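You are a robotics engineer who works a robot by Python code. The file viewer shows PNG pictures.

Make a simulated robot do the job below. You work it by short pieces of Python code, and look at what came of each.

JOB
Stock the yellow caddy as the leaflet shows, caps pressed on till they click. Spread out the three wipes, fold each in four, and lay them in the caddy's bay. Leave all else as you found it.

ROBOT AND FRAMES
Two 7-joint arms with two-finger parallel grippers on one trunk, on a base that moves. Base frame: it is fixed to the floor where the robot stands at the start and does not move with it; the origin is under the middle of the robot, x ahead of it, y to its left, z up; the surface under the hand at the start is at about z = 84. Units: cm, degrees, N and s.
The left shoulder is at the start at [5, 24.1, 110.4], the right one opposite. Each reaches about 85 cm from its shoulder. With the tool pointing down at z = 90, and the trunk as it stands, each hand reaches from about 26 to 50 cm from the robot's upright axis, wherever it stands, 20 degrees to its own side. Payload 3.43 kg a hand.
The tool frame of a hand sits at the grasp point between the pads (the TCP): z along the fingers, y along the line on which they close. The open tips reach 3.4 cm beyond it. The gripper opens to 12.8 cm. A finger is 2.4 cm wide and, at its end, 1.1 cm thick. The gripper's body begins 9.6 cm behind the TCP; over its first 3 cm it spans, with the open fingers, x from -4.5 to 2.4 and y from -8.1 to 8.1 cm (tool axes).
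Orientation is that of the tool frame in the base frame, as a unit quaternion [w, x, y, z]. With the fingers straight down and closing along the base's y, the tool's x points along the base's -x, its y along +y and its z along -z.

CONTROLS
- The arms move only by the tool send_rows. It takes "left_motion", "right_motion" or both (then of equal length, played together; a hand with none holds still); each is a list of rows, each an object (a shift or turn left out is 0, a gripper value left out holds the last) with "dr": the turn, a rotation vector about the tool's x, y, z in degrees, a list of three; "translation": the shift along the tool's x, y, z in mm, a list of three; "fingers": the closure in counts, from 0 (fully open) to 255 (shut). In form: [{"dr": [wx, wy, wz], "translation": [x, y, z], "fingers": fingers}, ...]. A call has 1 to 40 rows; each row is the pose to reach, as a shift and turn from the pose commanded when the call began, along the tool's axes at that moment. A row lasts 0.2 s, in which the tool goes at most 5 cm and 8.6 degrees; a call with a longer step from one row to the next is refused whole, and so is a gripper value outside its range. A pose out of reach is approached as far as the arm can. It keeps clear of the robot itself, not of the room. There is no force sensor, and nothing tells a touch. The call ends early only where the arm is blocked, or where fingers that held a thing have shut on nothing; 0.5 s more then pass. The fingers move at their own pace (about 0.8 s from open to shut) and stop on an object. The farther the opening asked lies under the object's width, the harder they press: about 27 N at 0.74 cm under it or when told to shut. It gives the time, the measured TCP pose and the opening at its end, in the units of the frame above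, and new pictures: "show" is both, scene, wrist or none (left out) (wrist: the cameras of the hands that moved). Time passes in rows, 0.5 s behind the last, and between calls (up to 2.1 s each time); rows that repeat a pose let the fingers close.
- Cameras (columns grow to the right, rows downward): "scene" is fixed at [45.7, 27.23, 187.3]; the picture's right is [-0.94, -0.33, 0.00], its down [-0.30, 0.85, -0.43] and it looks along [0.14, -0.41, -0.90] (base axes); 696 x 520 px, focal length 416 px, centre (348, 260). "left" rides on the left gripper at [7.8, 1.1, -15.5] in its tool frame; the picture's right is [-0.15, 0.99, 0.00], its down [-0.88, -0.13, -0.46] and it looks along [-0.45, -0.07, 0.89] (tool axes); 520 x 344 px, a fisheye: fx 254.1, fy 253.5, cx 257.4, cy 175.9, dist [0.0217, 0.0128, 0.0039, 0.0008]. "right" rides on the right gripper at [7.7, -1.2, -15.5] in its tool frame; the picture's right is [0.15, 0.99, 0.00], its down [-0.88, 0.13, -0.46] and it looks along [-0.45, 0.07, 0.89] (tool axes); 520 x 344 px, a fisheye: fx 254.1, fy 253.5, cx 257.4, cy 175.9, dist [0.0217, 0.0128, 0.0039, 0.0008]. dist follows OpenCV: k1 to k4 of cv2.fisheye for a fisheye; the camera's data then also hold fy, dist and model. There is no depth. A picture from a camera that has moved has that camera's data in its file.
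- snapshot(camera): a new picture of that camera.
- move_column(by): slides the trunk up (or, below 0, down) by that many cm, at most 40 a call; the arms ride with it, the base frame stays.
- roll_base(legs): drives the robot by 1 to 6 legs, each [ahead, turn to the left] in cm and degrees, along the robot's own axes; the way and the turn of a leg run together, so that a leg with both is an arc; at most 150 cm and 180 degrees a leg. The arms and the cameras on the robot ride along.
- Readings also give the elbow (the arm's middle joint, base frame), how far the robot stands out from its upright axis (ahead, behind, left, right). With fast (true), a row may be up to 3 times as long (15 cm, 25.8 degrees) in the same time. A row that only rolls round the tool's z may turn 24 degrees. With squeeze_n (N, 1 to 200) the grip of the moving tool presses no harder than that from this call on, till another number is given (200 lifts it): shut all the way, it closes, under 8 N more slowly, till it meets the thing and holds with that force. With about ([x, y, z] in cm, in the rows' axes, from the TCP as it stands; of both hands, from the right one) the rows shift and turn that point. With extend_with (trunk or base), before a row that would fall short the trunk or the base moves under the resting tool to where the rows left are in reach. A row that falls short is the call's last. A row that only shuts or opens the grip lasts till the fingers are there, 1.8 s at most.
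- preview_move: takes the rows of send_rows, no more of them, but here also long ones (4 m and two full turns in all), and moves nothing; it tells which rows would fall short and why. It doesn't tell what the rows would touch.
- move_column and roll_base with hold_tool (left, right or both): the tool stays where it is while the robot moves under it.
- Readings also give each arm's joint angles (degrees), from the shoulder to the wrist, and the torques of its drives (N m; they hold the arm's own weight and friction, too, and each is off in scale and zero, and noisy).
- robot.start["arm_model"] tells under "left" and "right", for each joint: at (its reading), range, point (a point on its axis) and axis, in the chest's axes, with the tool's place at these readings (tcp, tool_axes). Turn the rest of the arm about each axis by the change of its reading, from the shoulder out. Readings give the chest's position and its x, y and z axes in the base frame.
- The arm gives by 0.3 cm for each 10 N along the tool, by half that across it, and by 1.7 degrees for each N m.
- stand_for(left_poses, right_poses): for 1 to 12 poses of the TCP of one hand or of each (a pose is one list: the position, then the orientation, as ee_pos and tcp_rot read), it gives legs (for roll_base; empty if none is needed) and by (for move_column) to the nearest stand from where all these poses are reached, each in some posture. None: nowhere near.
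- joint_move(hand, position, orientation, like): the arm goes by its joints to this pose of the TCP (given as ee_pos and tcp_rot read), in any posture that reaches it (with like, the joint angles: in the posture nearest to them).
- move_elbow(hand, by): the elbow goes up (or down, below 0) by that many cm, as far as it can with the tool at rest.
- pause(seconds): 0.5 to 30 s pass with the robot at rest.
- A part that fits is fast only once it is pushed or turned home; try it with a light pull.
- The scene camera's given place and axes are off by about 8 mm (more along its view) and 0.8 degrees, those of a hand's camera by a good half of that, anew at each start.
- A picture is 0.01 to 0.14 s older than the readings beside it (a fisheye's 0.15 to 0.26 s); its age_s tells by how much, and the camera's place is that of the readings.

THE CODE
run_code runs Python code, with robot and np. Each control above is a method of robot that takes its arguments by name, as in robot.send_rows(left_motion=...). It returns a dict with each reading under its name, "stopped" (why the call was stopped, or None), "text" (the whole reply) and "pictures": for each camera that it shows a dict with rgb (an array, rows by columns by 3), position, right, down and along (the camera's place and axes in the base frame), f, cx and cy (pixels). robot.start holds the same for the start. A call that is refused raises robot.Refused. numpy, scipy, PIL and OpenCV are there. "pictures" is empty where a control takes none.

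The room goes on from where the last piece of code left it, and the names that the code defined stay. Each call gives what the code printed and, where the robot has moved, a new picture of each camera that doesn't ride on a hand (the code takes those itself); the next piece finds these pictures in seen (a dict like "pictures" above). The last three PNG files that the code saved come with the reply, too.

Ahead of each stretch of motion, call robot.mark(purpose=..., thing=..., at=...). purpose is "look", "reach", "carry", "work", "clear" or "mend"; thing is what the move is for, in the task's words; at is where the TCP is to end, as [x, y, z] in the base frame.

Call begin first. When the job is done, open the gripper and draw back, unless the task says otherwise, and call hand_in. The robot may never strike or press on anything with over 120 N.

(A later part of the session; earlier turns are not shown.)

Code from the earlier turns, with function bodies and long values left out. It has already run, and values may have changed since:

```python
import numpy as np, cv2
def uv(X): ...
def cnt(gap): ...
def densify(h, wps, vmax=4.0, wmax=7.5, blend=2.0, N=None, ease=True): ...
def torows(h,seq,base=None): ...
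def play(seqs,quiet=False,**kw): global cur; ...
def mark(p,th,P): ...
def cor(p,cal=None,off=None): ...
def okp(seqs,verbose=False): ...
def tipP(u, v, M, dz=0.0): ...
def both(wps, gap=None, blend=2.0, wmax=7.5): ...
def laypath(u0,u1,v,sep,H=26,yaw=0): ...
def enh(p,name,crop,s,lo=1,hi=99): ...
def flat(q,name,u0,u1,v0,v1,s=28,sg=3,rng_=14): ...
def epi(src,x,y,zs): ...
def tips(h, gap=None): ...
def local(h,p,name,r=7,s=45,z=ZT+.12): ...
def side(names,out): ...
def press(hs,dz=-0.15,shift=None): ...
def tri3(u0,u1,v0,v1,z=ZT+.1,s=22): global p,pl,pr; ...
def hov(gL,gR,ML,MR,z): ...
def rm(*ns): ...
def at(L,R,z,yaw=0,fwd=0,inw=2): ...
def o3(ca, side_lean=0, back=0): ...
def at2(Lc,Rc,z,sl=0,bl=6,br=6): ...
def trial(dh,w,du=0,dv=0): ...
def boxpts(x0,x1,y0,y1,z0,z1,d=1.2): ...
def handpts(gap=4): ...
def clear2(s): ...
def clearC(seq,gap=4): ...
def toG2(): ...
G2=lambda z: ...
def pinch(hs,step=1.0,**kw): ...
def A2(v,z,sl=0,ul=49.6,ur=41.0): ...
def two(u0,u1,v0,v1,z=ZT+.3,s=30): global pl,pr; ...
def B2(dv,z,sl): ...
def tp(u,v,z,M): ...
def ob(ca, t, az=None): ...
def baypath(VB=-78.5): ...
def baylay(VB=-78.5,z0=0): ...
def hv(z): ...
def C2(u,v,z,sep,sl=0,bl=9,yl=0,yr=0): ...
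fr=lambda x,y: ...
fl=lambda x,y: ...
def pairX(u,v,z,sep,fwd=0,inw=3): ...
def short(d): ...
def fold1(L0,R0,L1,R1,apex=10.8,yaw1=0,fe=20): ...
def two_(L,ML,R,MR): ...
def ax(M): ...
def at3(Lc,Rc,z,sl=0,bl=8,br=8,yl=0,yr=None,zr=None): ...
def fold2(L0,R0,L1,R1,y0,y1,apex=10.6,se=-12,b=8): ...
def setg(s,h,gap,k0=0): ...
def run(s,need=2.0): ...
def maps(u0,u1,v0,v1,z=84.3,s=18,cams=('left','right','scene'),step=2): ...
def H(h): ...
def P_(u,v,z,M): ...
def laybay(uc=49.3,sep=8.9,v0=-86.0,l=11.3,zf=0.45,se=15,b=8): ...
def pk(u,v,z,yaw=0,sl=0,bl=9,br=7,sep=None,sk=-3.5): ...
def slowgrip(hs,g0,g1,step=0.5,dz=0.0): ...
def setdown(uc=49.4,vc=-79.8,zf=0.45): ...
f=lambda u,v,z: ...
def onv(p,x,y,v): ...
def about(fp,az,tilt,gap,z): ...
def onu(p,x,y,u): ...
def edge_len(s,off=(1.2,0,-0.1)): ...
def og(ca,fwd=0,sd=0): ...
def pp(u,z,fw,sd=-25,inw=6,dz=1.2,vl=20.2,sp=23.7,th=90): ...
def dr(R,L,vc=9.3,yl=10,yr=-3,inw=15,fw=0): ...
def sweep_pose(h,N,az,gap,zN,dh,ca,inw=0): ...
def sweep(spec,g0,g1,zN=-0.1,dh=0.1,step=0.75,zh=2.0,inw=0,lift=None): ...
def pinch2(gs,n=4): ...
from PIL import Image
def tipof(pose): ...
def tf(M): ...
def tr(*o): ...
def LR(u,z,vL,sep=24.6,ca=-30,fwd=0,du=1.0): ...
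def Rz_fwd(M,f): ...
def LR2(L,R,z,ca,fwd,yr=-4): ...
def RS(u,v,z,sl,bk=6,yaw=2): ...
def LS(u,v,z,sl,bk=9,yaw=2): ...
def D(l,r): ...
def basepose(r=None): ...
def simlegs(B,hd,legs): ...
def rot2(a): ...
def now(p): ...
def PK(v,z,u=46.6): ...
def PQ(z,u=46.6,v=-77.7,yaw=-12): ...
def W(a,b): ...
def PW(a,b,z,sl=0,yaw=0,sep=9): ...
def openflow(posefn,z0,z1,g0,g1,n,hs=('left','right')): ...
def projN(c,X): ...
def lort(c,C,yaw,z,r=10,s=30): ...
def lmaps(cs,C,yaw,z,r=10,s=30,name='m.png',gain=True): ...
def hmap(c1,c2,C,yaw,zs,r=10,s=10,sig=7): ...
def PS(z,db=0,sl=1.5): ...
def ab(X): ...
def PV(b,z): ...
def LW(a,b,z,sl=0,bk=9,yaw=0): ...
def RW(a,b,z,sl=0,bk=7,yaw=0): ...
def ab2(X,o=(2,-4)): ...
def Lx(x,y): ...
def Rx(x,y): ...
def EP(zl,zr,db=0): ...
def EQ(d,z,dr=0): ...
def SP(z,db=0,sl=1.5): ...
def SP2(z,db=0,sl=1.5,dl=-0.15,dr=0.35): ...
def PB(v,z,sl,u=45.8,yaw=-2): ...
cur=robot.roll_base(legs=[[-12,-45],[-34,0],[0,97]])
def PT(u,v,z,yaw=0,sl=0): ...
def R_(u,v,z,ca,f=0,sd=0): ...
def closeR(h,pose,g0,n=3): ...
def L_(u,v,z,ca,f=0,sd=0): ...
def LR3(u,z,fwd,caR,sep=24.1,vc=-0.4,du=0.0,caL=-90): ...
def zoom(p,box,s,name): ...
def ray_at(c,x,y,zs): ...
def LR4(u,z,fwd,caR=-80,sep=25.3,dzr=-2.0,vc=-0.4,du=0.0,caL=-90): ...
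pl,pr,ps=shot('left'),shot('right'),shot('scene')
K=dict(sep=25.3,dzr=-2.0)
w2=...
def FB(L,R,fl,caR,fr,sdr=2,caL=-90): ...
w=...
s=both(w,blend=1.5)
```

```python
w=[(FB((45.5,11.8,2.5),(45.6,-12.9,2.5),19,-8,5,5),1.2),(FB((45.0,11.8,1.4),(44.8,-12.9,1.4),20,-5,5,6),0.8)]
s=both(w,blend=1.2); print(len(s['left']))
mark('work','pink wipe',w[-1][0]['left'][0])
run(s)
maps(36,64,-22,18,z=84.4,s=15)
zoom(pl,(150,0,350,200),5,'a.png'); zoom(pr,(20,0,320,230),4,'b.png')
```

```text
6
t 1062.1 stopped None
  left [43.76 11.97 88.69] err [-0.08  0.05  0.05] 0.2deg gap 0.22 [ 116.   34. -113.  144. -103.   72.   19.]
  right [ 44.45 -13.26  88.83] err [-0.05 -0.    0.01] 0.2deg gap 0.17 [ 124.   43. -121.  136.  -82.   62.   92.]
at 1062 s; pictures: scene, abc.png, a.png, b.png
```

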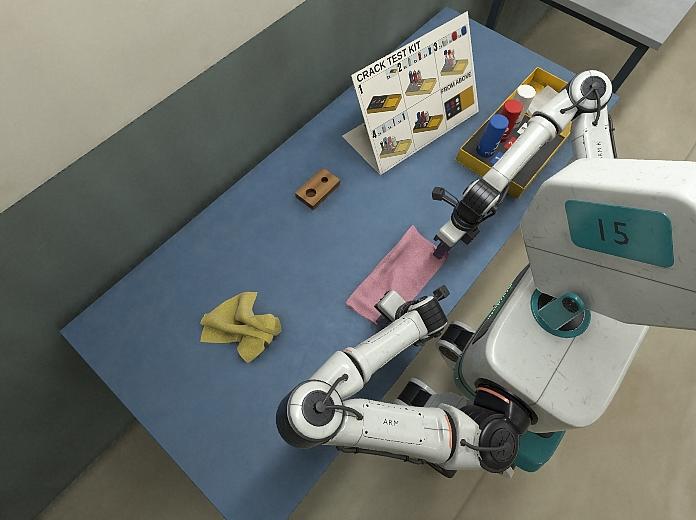

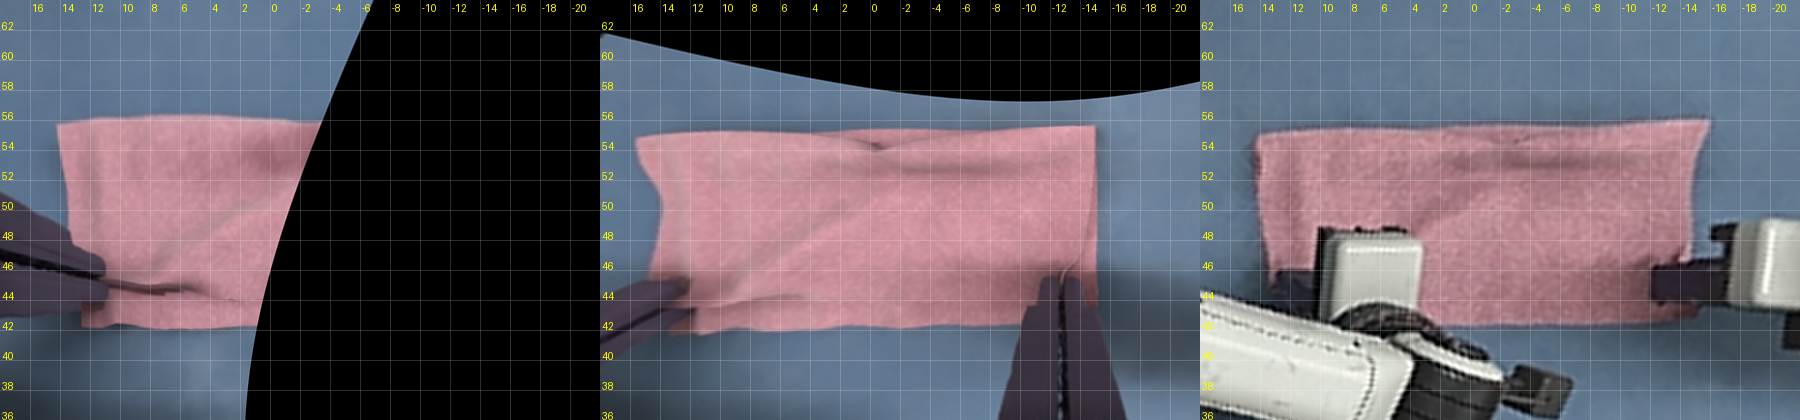

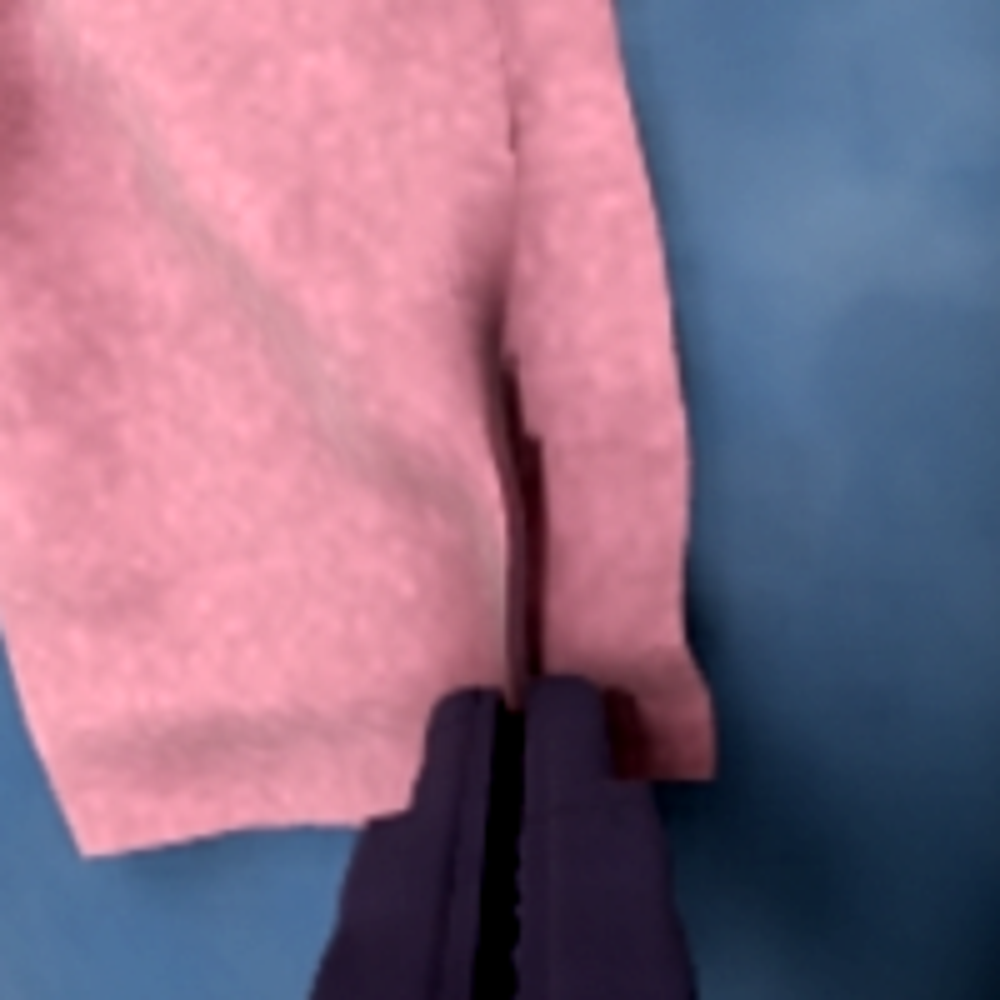

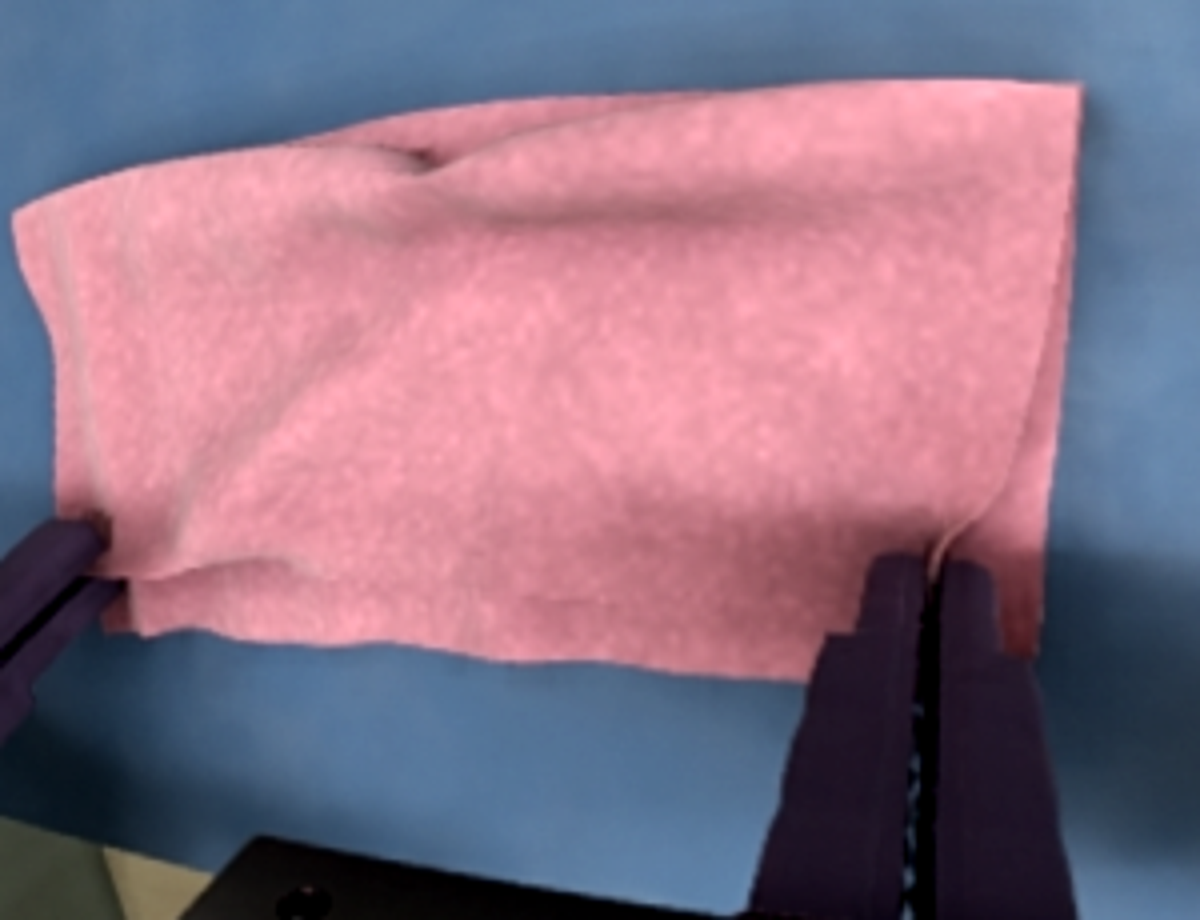

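```python
s={'left':[],'right':[]}
for (g,z) in [(0.9,1.15),(2.0,0.95),(3.2,0.95),(4.2,1.6),(4.2,3.2),(4.2,5.5)]:
    o=min(g,4.2)/2*0.85
    d=FB((45.0-o,11.8,z+0.35*min(g,3.2)/2*0),(44.8,-12.9-o,z),20-12*min(g,3.2)/3.2,-5,5,6-4*min(g,3.2)/3.2)
    for h in s: s[h].append((d[h][0],d[h][1],cnt(g)))
    if g<4: 
        for h in s: s[h].append((d[h][0]+[0,0,0.01],d[h][1],cnt(g))) if g<1 else None
mark('clear','pink wipe',s['left'][-1][0])
run(s)
maps(36,64,-22,18,z=84.4,s=15)
zoom(pl,(130,0,380,220),4,'a.png'); zoom(pr,(20,0,320,230),4,'b.png')
```

```text
t 1064.0 stopped None
  left [42.68 11.94 93.01] err [-0.06  0.02  0.1 ] 0.2deg gap 4.26 [ 121.   38. -106.  136.  -79.   74.    3.]
  right [ 44.49 -14.76  92.95] err [-0.02  0.04  0.02] 0.3deg gap 4.17 [ 130.   44. -118.  134.  -73.   70.   88.]
at 1064 s; pictures: scene, abc.png, a.png, b.png
```

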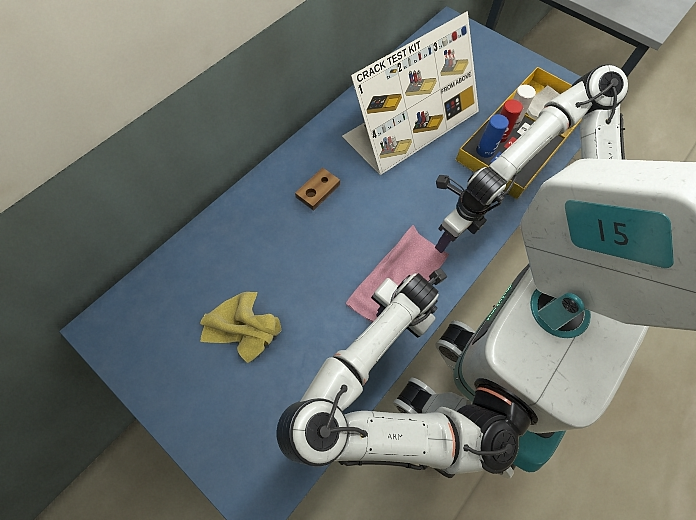

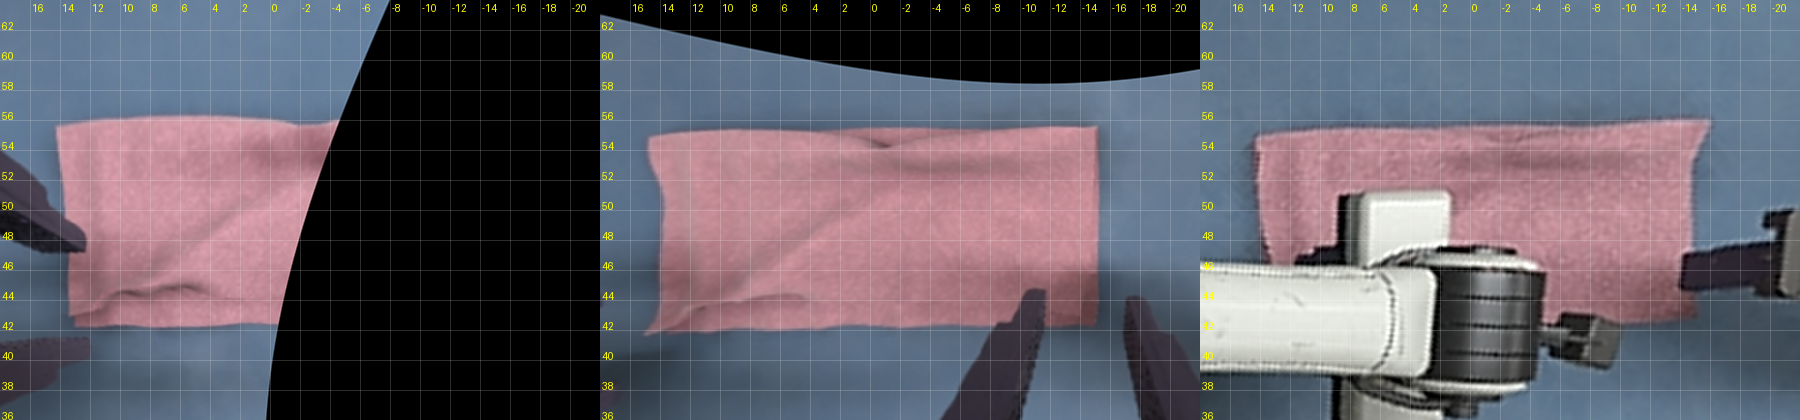

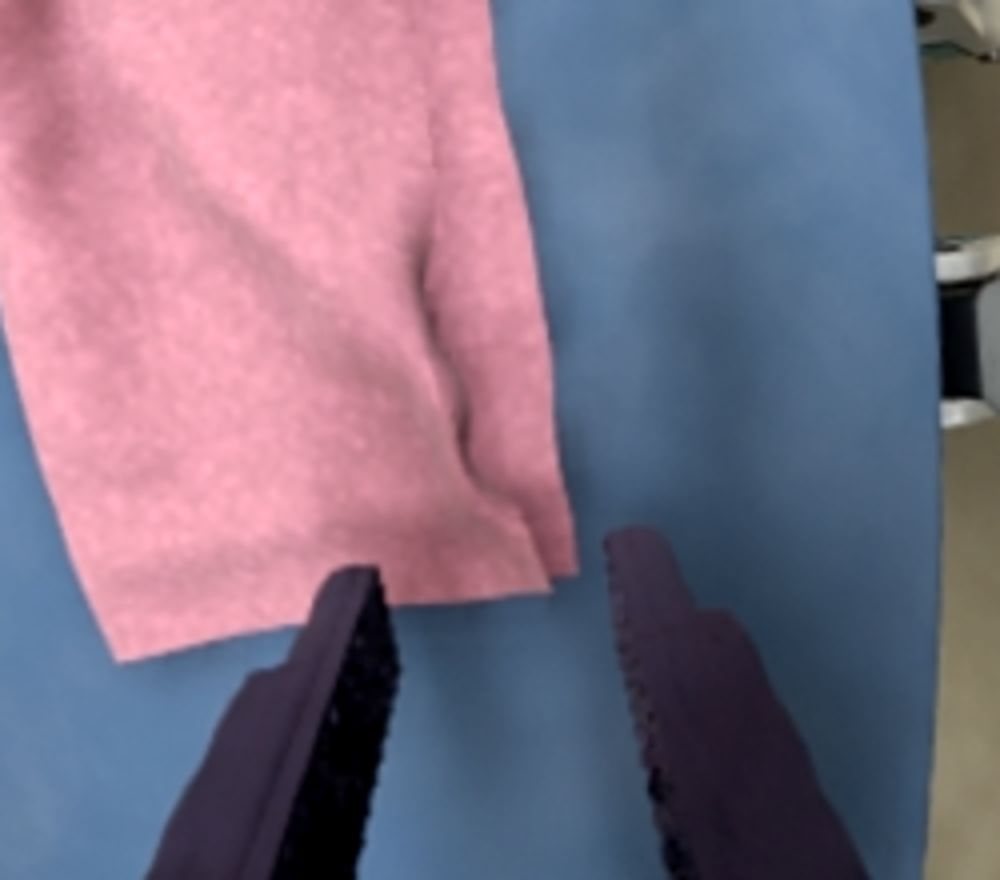

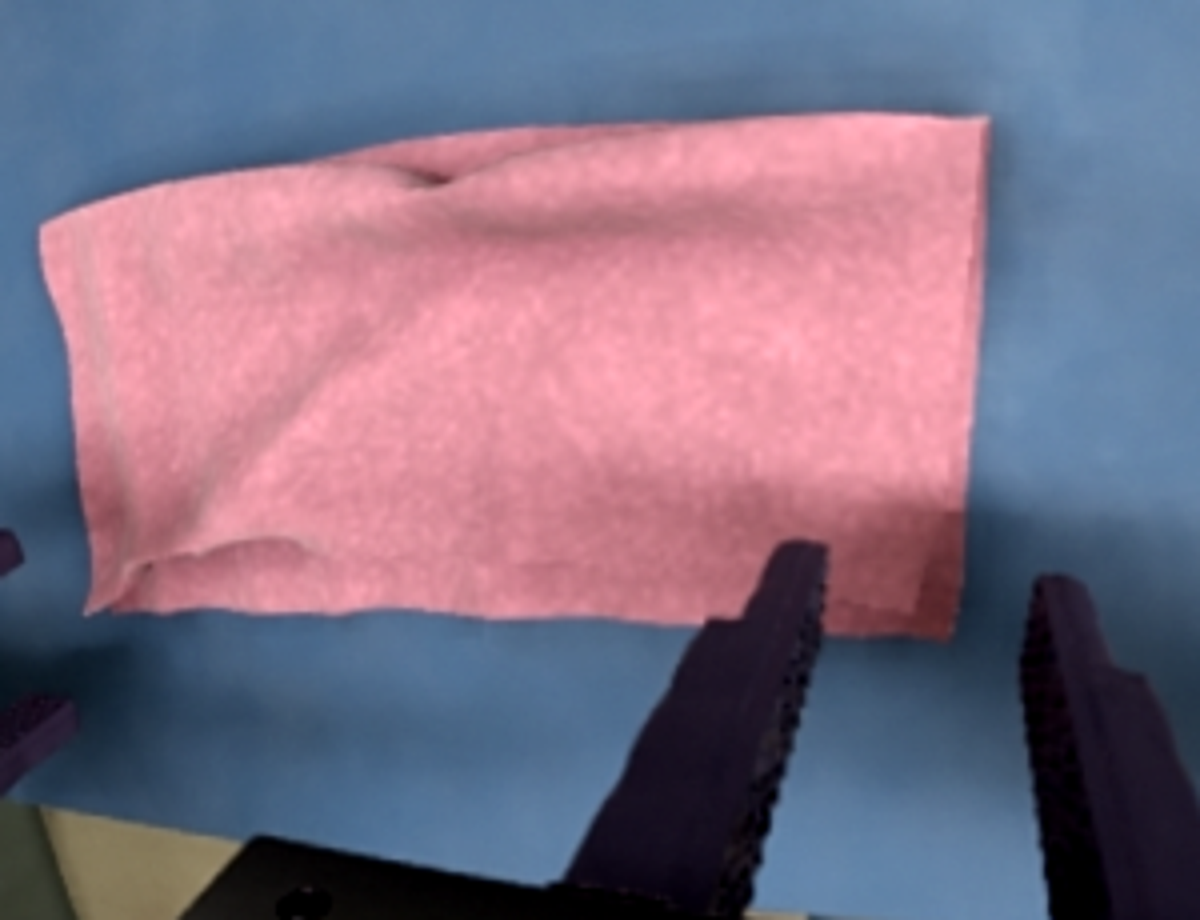

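```python
UC=49.2
w=[(D(P_(46,9,7,o3(-65,0,0)),P_(44.6,-14.3,6.5,o3(55,0,2))),3),
   (D(P_(52,2,7,o3(-30,0,4)),P_(44.4,-13.8,6.5,o3(120,0,5))),3),
   (D(P_(54.3,-9,5.5,o3(-4,0,9)),P_(44.5,-13.4,5,o3(172,0,8))),3),
   (pk(UC,-13.4,3.6,0,0,9,8,sep=9.2,sk=0),2)]
s=both(w,wmax=8.3); setg(s,'left',4.4); setg(s,'right',4.4)
print(len(s['left']),clear2(s))
mark('reach','pink wipe',w[-1][0]['left'][0])
run(s)
maps(38,62,-24,18,z=84.4,s=15)
```

```text
26 [8.9 8.6 7.6 6.5 5.5 5.3 4.3 2.2 1.3 1.  1.  0.5 0.2 0.1 0.5 0.4 0.2 0.2 0.4 0.4 1.1 2.8 3.9 3.9 3.7 3.7]
   26 right hand would fall short: row 24, 25, 26 (row 24: joint 3, 7 at its end (1 is at the shoulder); short by 0.4 cm and 82.0 degrees; another posture of the arm reaches th
NOT RUN False 0.1
at 1064 s; pictures: scene, abc.png
```

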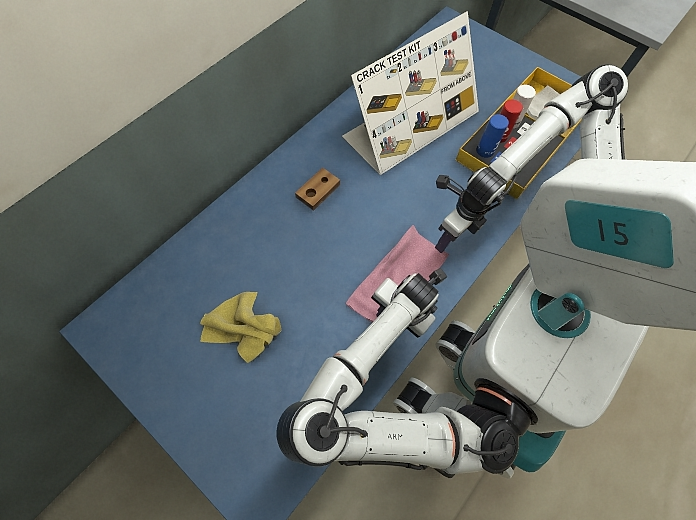

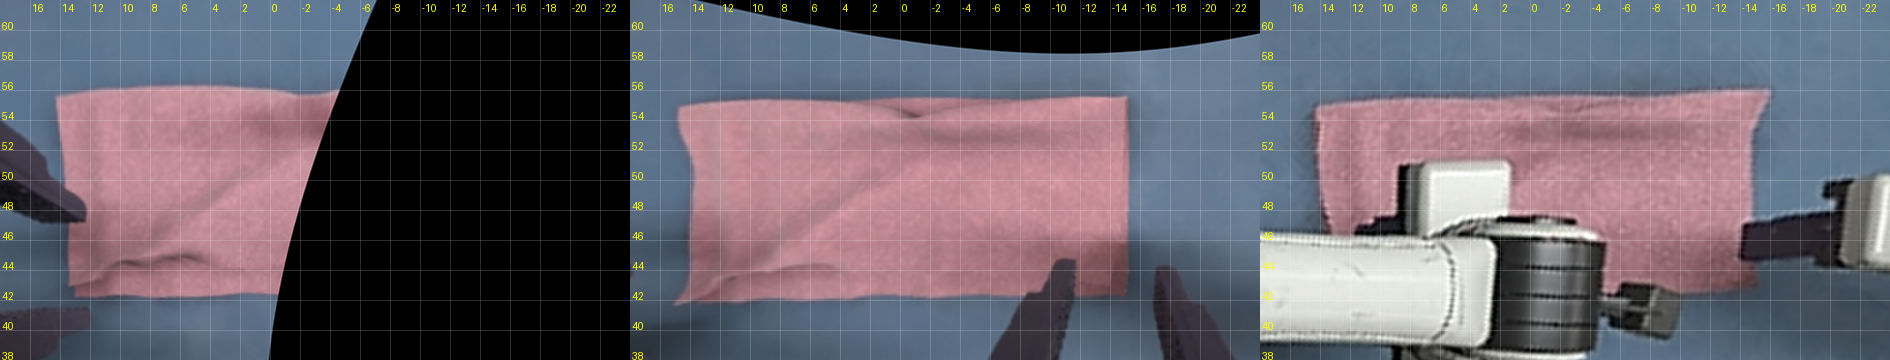

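```python
def pv(s):
    n=max(len(x) for x in s.values());s={h:list(x)+[x[-1]]*(n-len(x)) for h,x in s.items()}
    k=int(np.ceil(n/40));idx=list(range(n-1,-1,-k))[::-1]
    return robot.preview_move(**{h+'_motion':torows(h,[x[i] for i in idx]) for h,x in s.items()})['text']
print(pv(s))
print(cur['right_joint angles'],cur["right joints allow a turn about the tool's z of"],cur['chest position'],cur['trunk travel left (down, up)'])
for cas in ([55,120,180],[-60,-120,-180]):
    sr={'right':densify('right',[(*P_(44.6,-13.6,6.0,o3(c,0,8*(i+1)/3)),None,3) for i,c in enumerate(cas)],wmax=8.3)}
    print(cas,pv(sr)[:300])
```

```text
right hand would fall short: row 24, 25, 26 (row 24: joint 3, 7 at its end (1 is at the shoulder); short by 0.4 cm and 82.0 degrees; another posture of the arm reaches the last pose; with extend_with the robot looks for a place from which the rows are in reach)
[130.2, 43.5, -118.3, 134.3, -72.8, 69.5, 88.2] [100.0, -260.0] [10.4, -4.47, 110.37] [-27.5, 12.6]
[55, 120, 180] right hand would fall short: row 24, 25 (row 24: joint 3, 7 at its end (1 is at the shoulder); short by 0.2 cm and 76.0 degrees; another posture of the arm reaches the last pose; with extend_with the robot looks for a place from which the rows are in reach)
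[-60, -120, -180] right hand would fall short: row 15, 16, 17, 18, 19, 20, 21, 22, 23 (row 15: joint 3, 7 at its end (1 is at the shoulder); short by 0.3 cm and 9.0 degrees; another posture of the arm reaches the last pose; with extend_with the robot looks for a place from which the rows are in reach)
at 1064 s; pictures: scene
```

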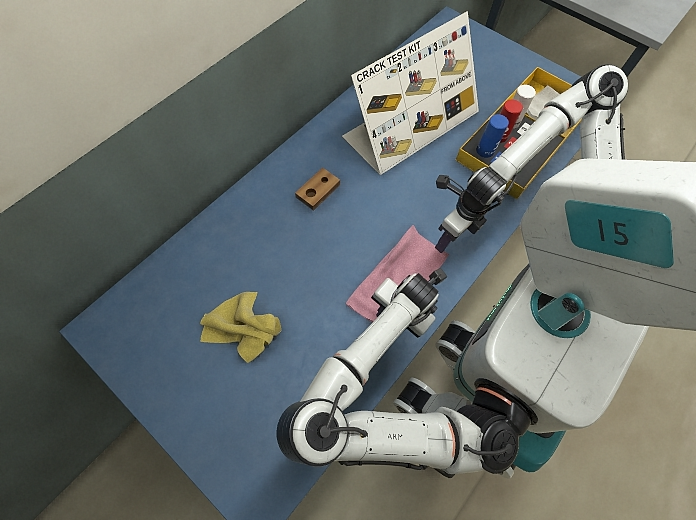

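```python
w=[(D(P_(47,12,7,o3(-62,0,0)),P_(44.6,-14.6,6.5,o3(55,0,2))),3),
   (D(P_(52,10,7,o3(-30,0,4)),P_(44.4,-14.0,6.5,o3(120,0,5))),3),
   (D(P_(54.5,5,6.5,o3(-10,0,8)),P_(44.4,-13.6,6,o3(160,0,7))),3),
   (D(P_(54.6,-8,5.2,o3(-1,0,9)),P_(44.5,-13.4,5,o3(178,0,8))),3.2),
   (pk(UC,-13.4,3.6,0,0,9,8,sep=9.2,sk=0),2)]
s=both(w,wmax=8.2); setg(s,'left',4.4); setg(s,'right',4.4)
print(len(s['left']),clear2(s))
def run2(s,k,need=2.0):
    if clear2(s).min()<need: print('NOT RUN clearance'); return False
    a={h:s[h][:k] for h in s}; b={h:s[h][k:] for h in s}
    if not okp(a): print('NOT RUN a'); return False
    play(a,quiet=True); return run(b,need)
mark('reach','pink wipe',w[-1][0]['left'][0])
run2(s,19)
maps(38,62,-24,18,z=84.4,s=15)
```

```text
29 [9.  9.1 8.5 7.8 7.3 7.9 6.5 5.1 5.3 5.7 5.7 5.4 4.5 5.3 6.4 6.8 6.6 6.  5.6 5.3 4.1 1.8 2.8 3.9 4.6 4.6 4.  3.7 3.7]
NOT RUN clearance
at 1064 s; pictures: abc.png
```

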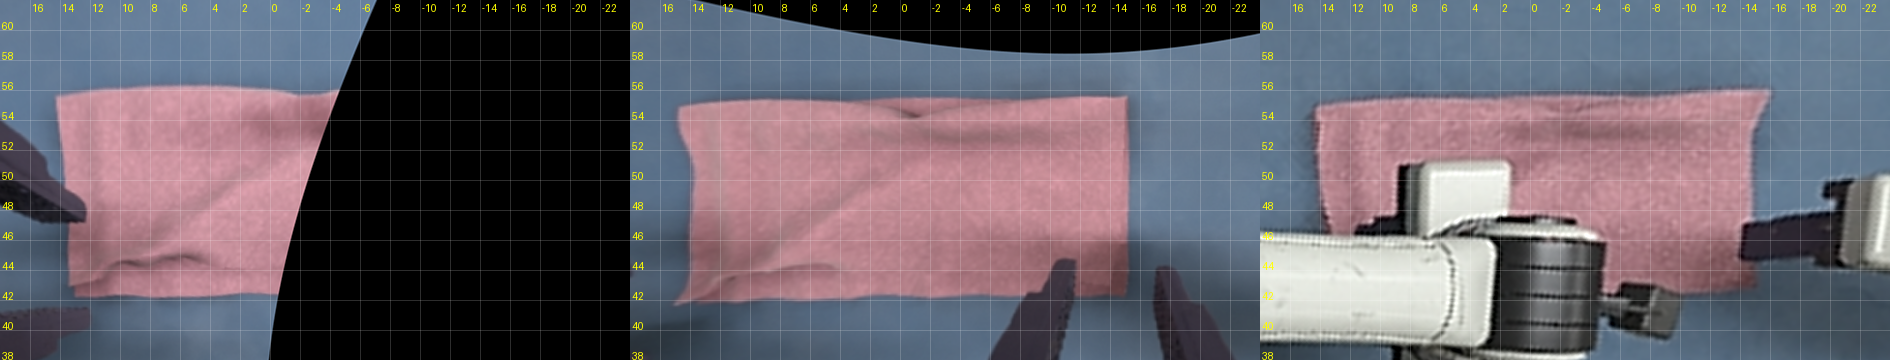

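```python
w=[(D(P_(47,12,7,o3(-62,0,0)),P_(44.6,-14.6,6.5,o3(55,0,2))),3),
   (D(P_(52,11,7,o3(-30,0,4)),P_(44.4,-14.0,6.5,o3(120,0,5))),3),
   (D(P_(55.2,4.5,6.5,o3(-3,0,9)),P_(44.2,-13.6,6,o3(174,0,8))),3),
   (D(P_(55.0,-8,5.2,o3(0,0,9)),P_(44.4,-13.4,5,o3(180,0,8))),3.4),
   (pk(UC,-13.4,3.6,0,0,9,8,sep=9.2,sk=0),2)]
s=both(w,wmax=8.2); setg(s,'left',4.4); setg(s,'right',4.4)
print(len(s['left']),clear2(s))
mark('reach','pink wipe',w[-1][0]['left'][0])
run2(s,19)
maps(38,62,-24,18,z=84.4,s=15)
```

```text
31 [9.  9.2 8.6 7.9 7.3 7.8 6.8 5.2 5.2 5.9 5.9 6.  5.2 5.5 6.8 7.8 7.6 7.3 6.7 6.6 6.2 5.1 4.7 4.8 5.2 5.4 5.4 4.9 4.2 3.8 3.7]
t 1071.6 stopped None
  left [ 54.3  -13.31  90.98] err [-0.03  0.09 -0.03] 0.3deg gap 4.26 [ 102.  -17. -100.   53.  -65.   89.   67.]
  right [ 44.14 -13.35  91.05] err [0.01 0.05 0.03] 0.4deg gap 4.45 [ 112.   42. -103.  136.  -85.   81.  -86.]
at 1072 s; pictures: scene, abc.png
```

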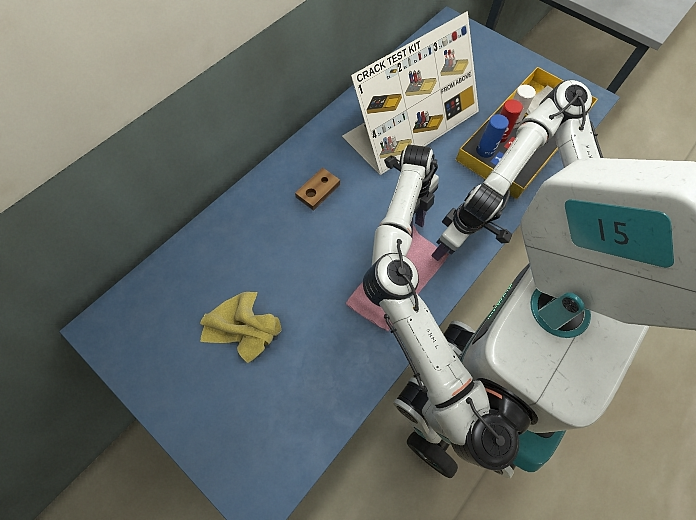

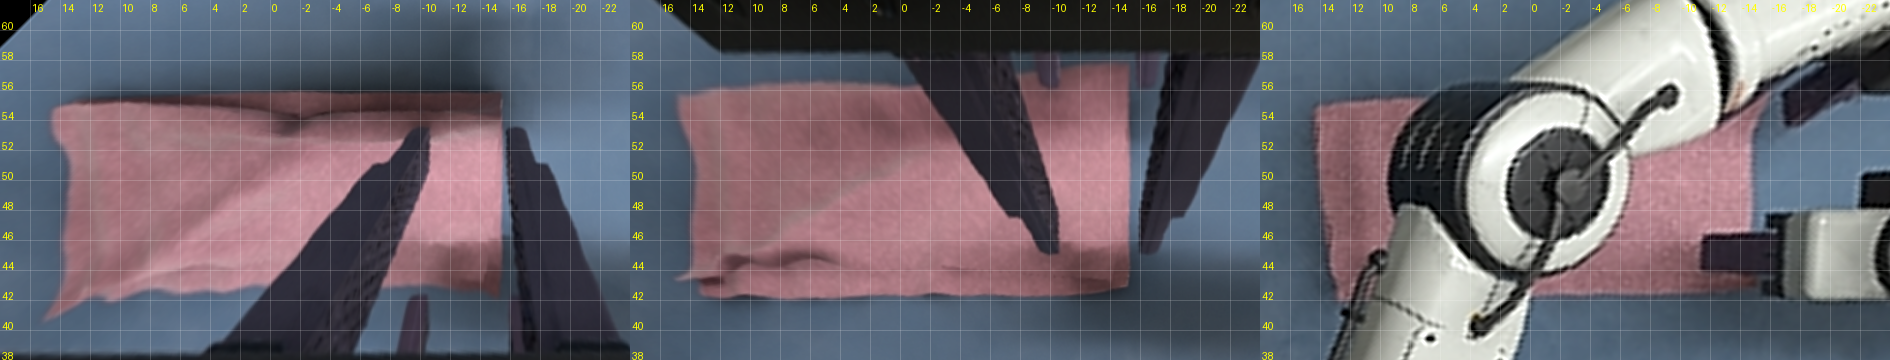

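```python
mark('reach','pink wipe',pk(UC,-13.4,0,0,0,9,8,sep=9.0,sk=0)['left'][0])
s=both([(pk(UC+0.1,-13.45,1.0,0,0,9,8,sep=9.0,sk=0),1.2)],blend=1.0)
for h in s:
    P,M,g=s[h][-1]; t=uv(P+3.4*M[:,2])
    s[h]=s[h]+[(tipP(t[0],t[1],M,0.25),M,g),(tipP(t[0],t[1],M,-0.2),M,g)]
run(s)
pinch2({'left':4.3,'right':4.4})
maps(38,62,-24,-2,z=84.4,s=24)
```

```text
t 1073.2 stopped None
  left [ 54.32 -13.41  87.69] err [-0.01  0.04  0.29] 0.3deg gap 4.26 [  98.  -18. -102.   53.  -66.   86.   67.]
  right [ 44.32 -13.44  87.71] err [-0.    0.01  0.33] 0.1deg gap 4.42 [ 107.   42. -106.  137.  -92.   78.  -84.]
t 1084.9 stopped None
  left [ 54.28 -13.41  87.69] err [-0.05  0.04  0.29] 0.3deg gap 0.39 [  98.  -18. -102.   54.  -66.   86.   67.]
  right [ 44.32 -13.33  87.71] err [-0.    0.12  0.33] 0.1deg gap 0.25 [ 107.   42. -106.  137.  -92.   78.  -84.]
at 1085 s; pictures: scene, abc.png
```

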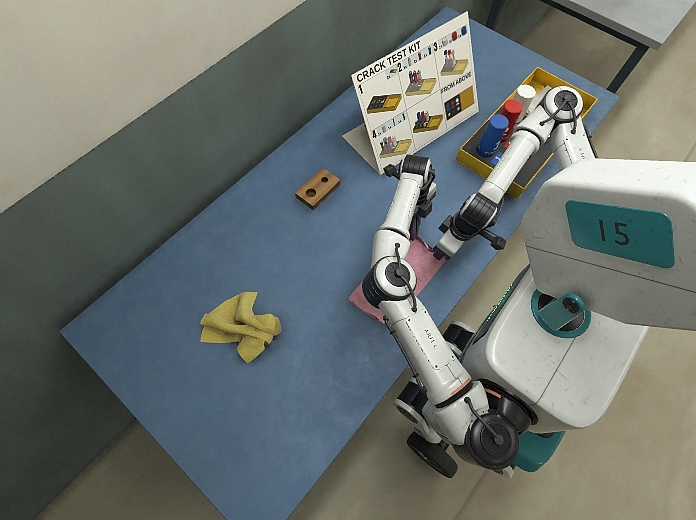

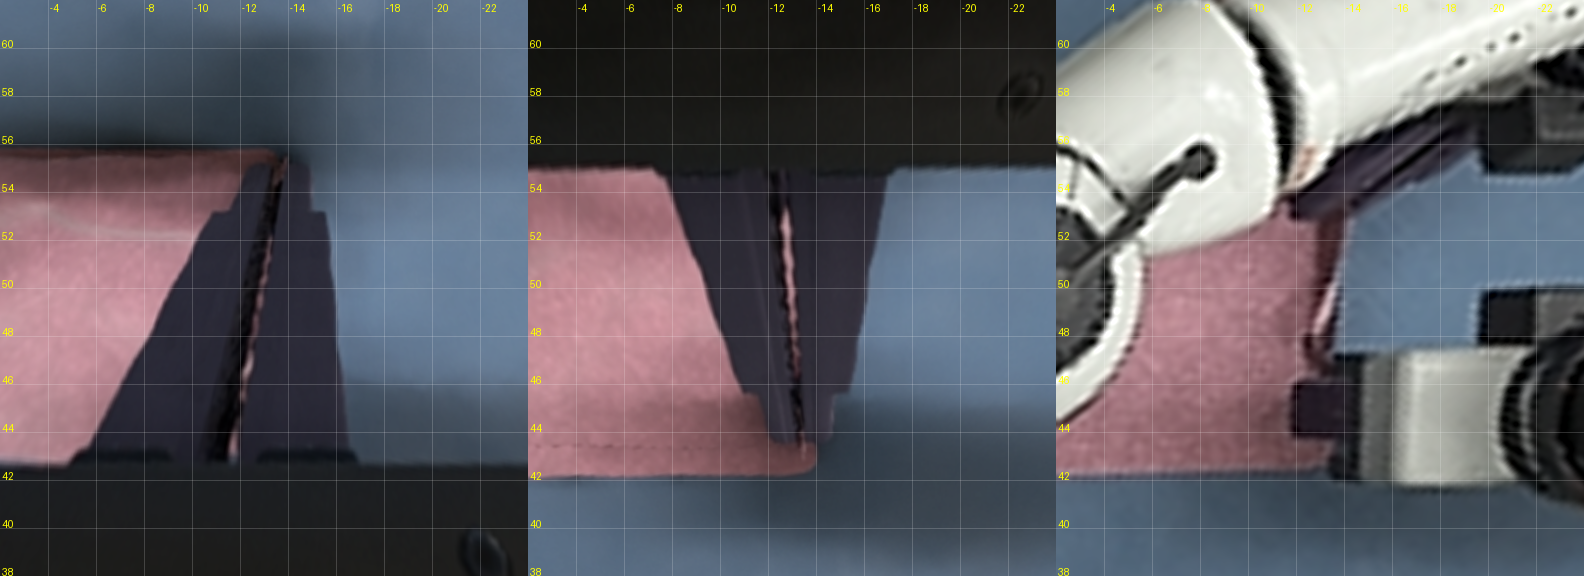

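```python
w=[(pk(UC+0.1,-12.3,2.5,0,0,9,8,sep=9.0,sk=0),1.5),(pk(UC+0.1,-9.7,5.6,0,0,9,8,sep=9.0,sk=0),2.2)]
mark('work','pink wipe',w[-1][0]['left'][0])
run(both(w))
maps(38,62,-20,18,z=84.4,s=15)
Image.fromarray(pl['rgb']).resize((1040,688),Image.LANCZOS).save('a.png')
Image.fromarray(pr['rgb']).resize((1040,688),Image.LANCZOS).save('b.png')
```

```text
t 1086.6 stopped None
  left [54.27 -9.69 93.07] err [-0.06  0.01  0.06] 0.2deg gap 0.39 [104.  -9. -99.  63. -64.  90.  69.]
  right [44.35 -9.68 93.04] err [0.03 0.02 0.02] 0.4deg gap 0.25 [114.  34. -99. 132. -80.  82. -83.]
at 1087 s; pictures: scene, abc.png, a.png, b.png
```

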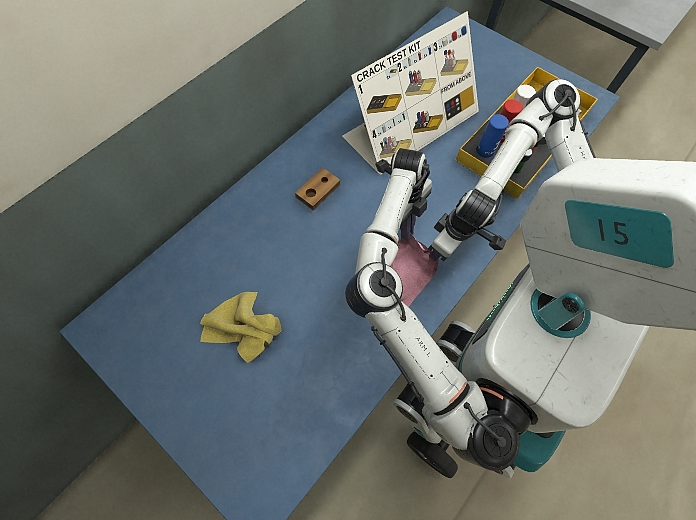

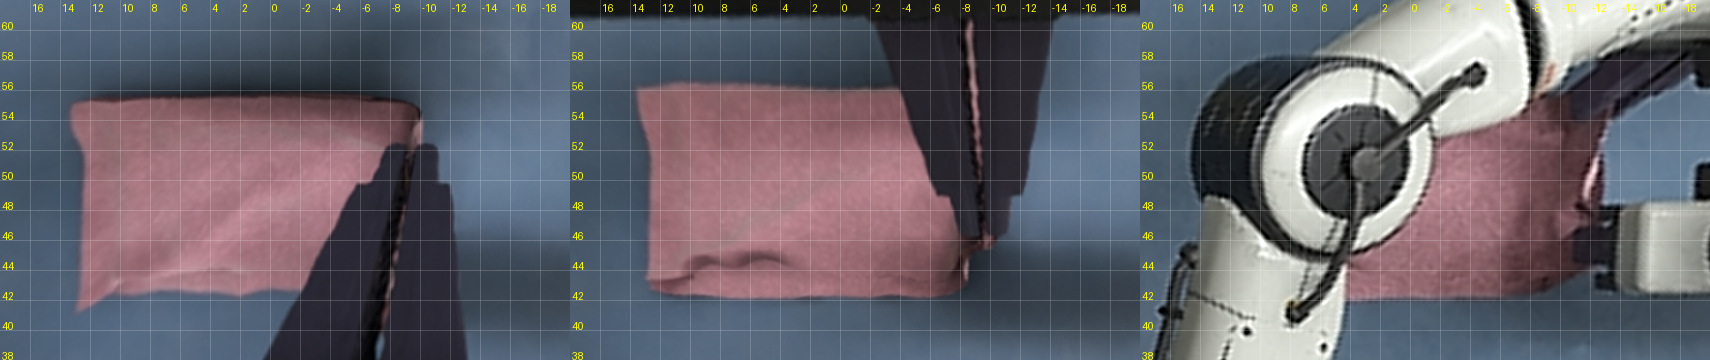

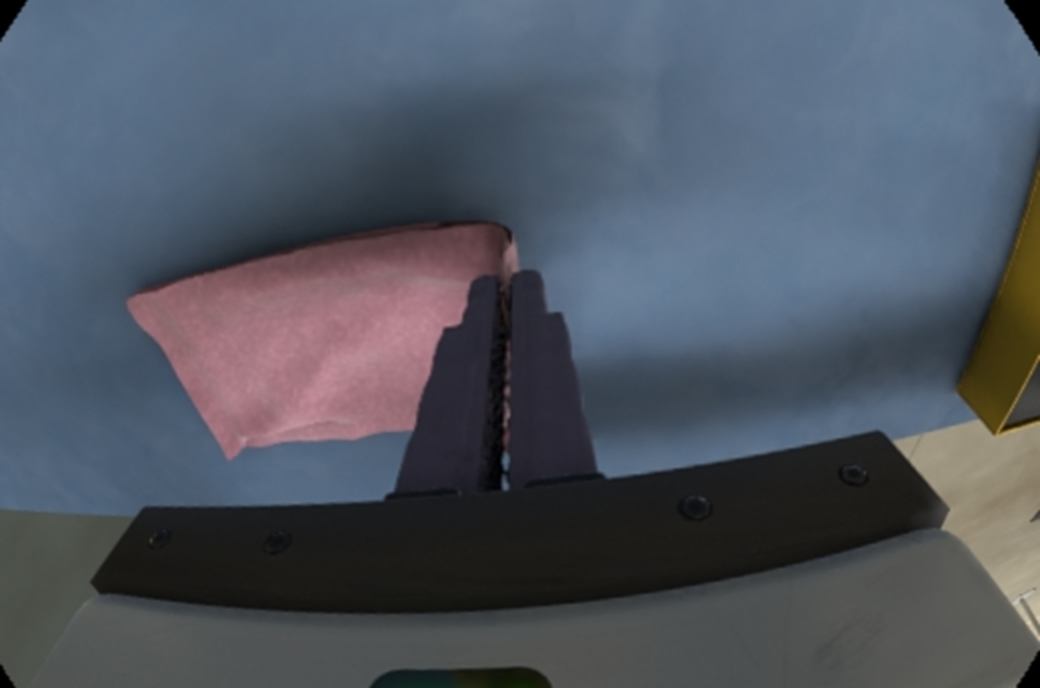

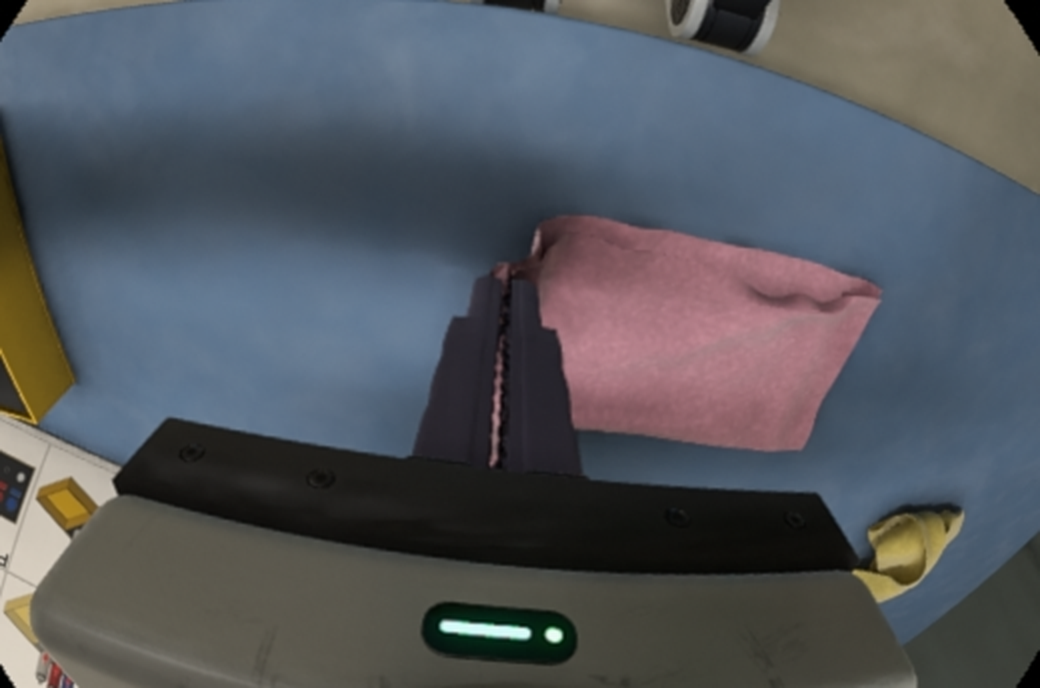

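```python
def path2(se):
    return [(pk(UC+0.1,-1.9,10.8,0,.3*se,9,8,sep=9.0,sk=0),2.5),(pk(UC+0.1,5.5,6.6,0,.7*se,9,8,sep=9.0,sk=0),2.2),(pk(UC+0.1,9.3,2.2,0,se,9,8,sep=9.0,sk=0),1.5)]
for se in (-14,-8,-2):
    s=both(path2(se)); ok=okp(s); print(se,ok,clear2(s).min())
    if ok: break
mark('work','pink wipe',s['left'][-1][0])
run(s)
maps(38,62,-10,20,z=84.5,s=20)
zoom(pl,(150,60,400,220),4,'a.png'); zoom(pr,(130,60,380,220),4,'b.png')
```

```text
-14 True 3.5
t 1089.8 stopped None
  left [54.26 10.15 89.48] err [-0.07  0.04 -0.03] 0.3deg gap 0.39 [ 98.  35. -98.  98. -69.  79.  58.]
  right [44.26 10.13 89.54] err [-0.07  0.02  0.02] 0.2deg gap 0.25 [ 110.  -16. -102.   88.  -75.   89.  -79.]
at 1090 s; pictures: scene, abc.png, a.png, b.png
```

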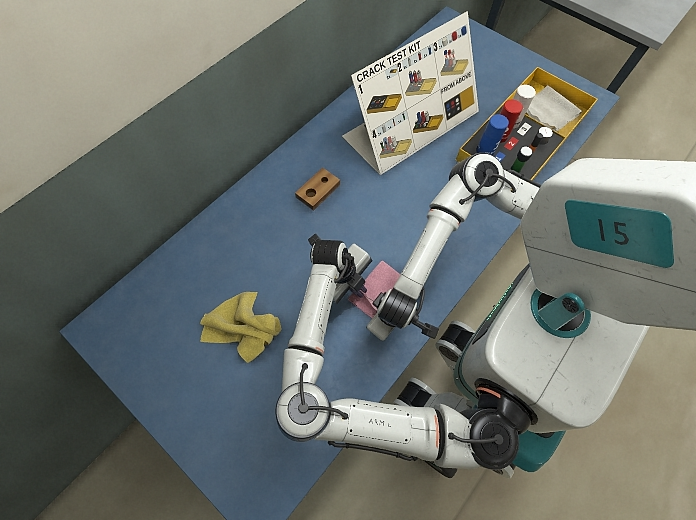

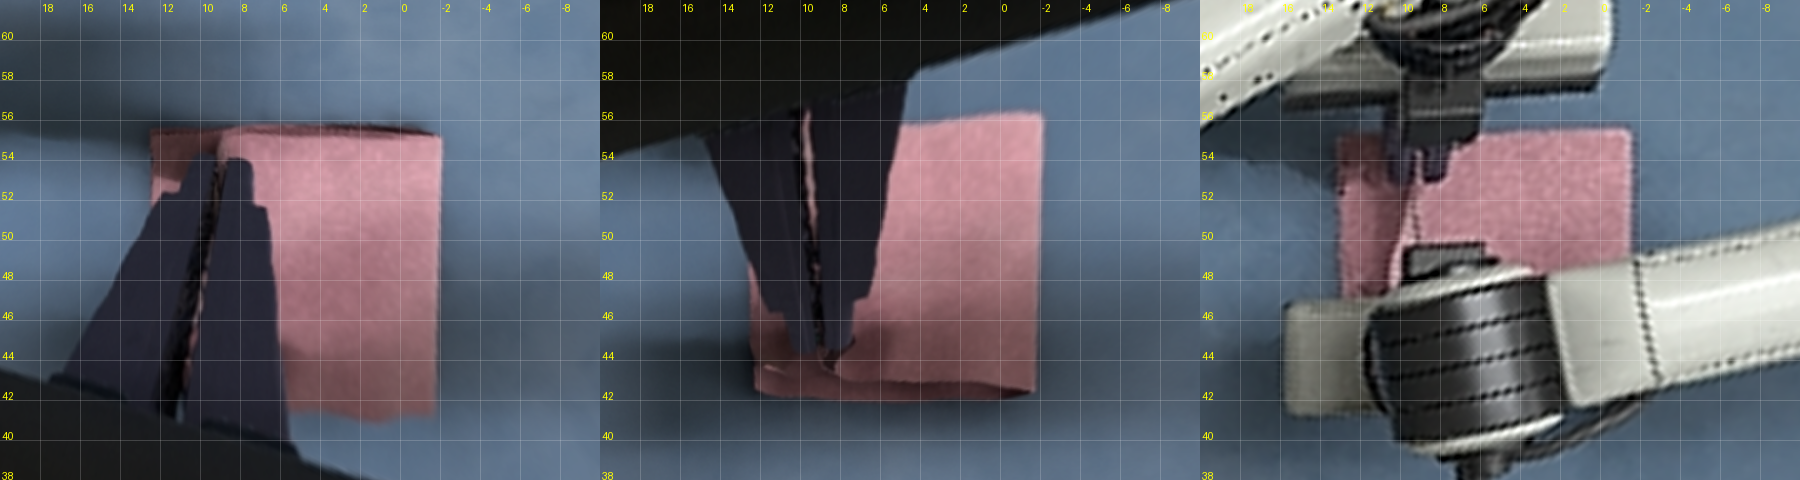

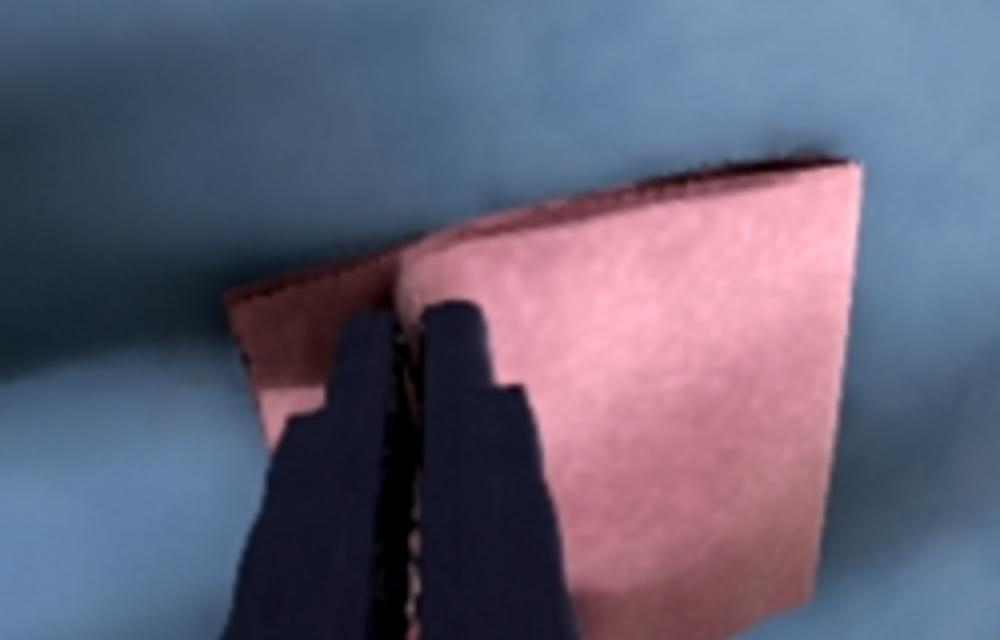

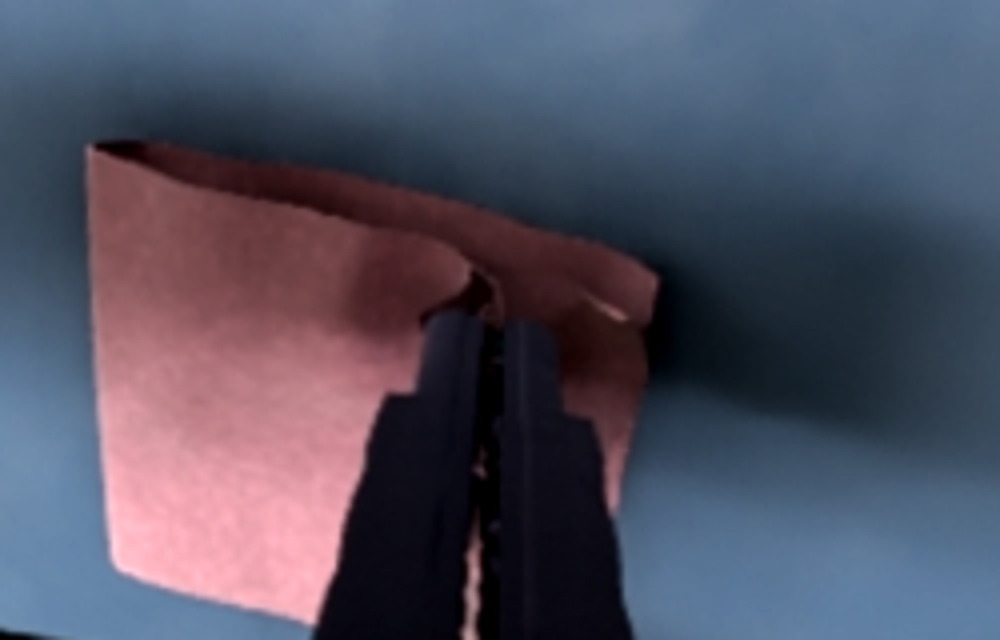

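```python
s={'left':[],'right':[]}
for (g,v,z) in [(1.2,9.3,2.0),(2.6,9.5,2.0),(4.2,9.9,2.1),(5.6,10.3,2.5),(5.8,10.3,3.6),(5.8,9.5,5.5),(5.8,7.5,7.0)]:
    d=pk(UC+0.1,v,z,0,-14 if z<3 else (-11 if z<5 else -7),9,8,sep=9.0,sk=0)
    for h in s: s[h].append((d[h][0],d[h][1],cnt(g)))
mark('clear','pink wipe',s['left'][-1][0])
run(s)
maps(38,62,-10,20,z=84.5,s=20)
zoom(pl,(150,40,400,220),4,'a.png'); zoom(pr,(130,40,380,220),4,'b.png')
```

```text
t 1092.0 stopped None
  left [54.31  7.98 94.41] err [-0.02  0.08  0.03] 0.3deg gap 5.66 [105.  27. -96.  94. -66.  88.  64.]
  right [44.25  7.89 94.41] err [-0.07 -0.02  0.02] 0.3deg gap 5.66 [107.  -5. -91.  99. -80.  94. -76.]
at 1092 s; pictures: scene, abc.png, a.png, b.png
```

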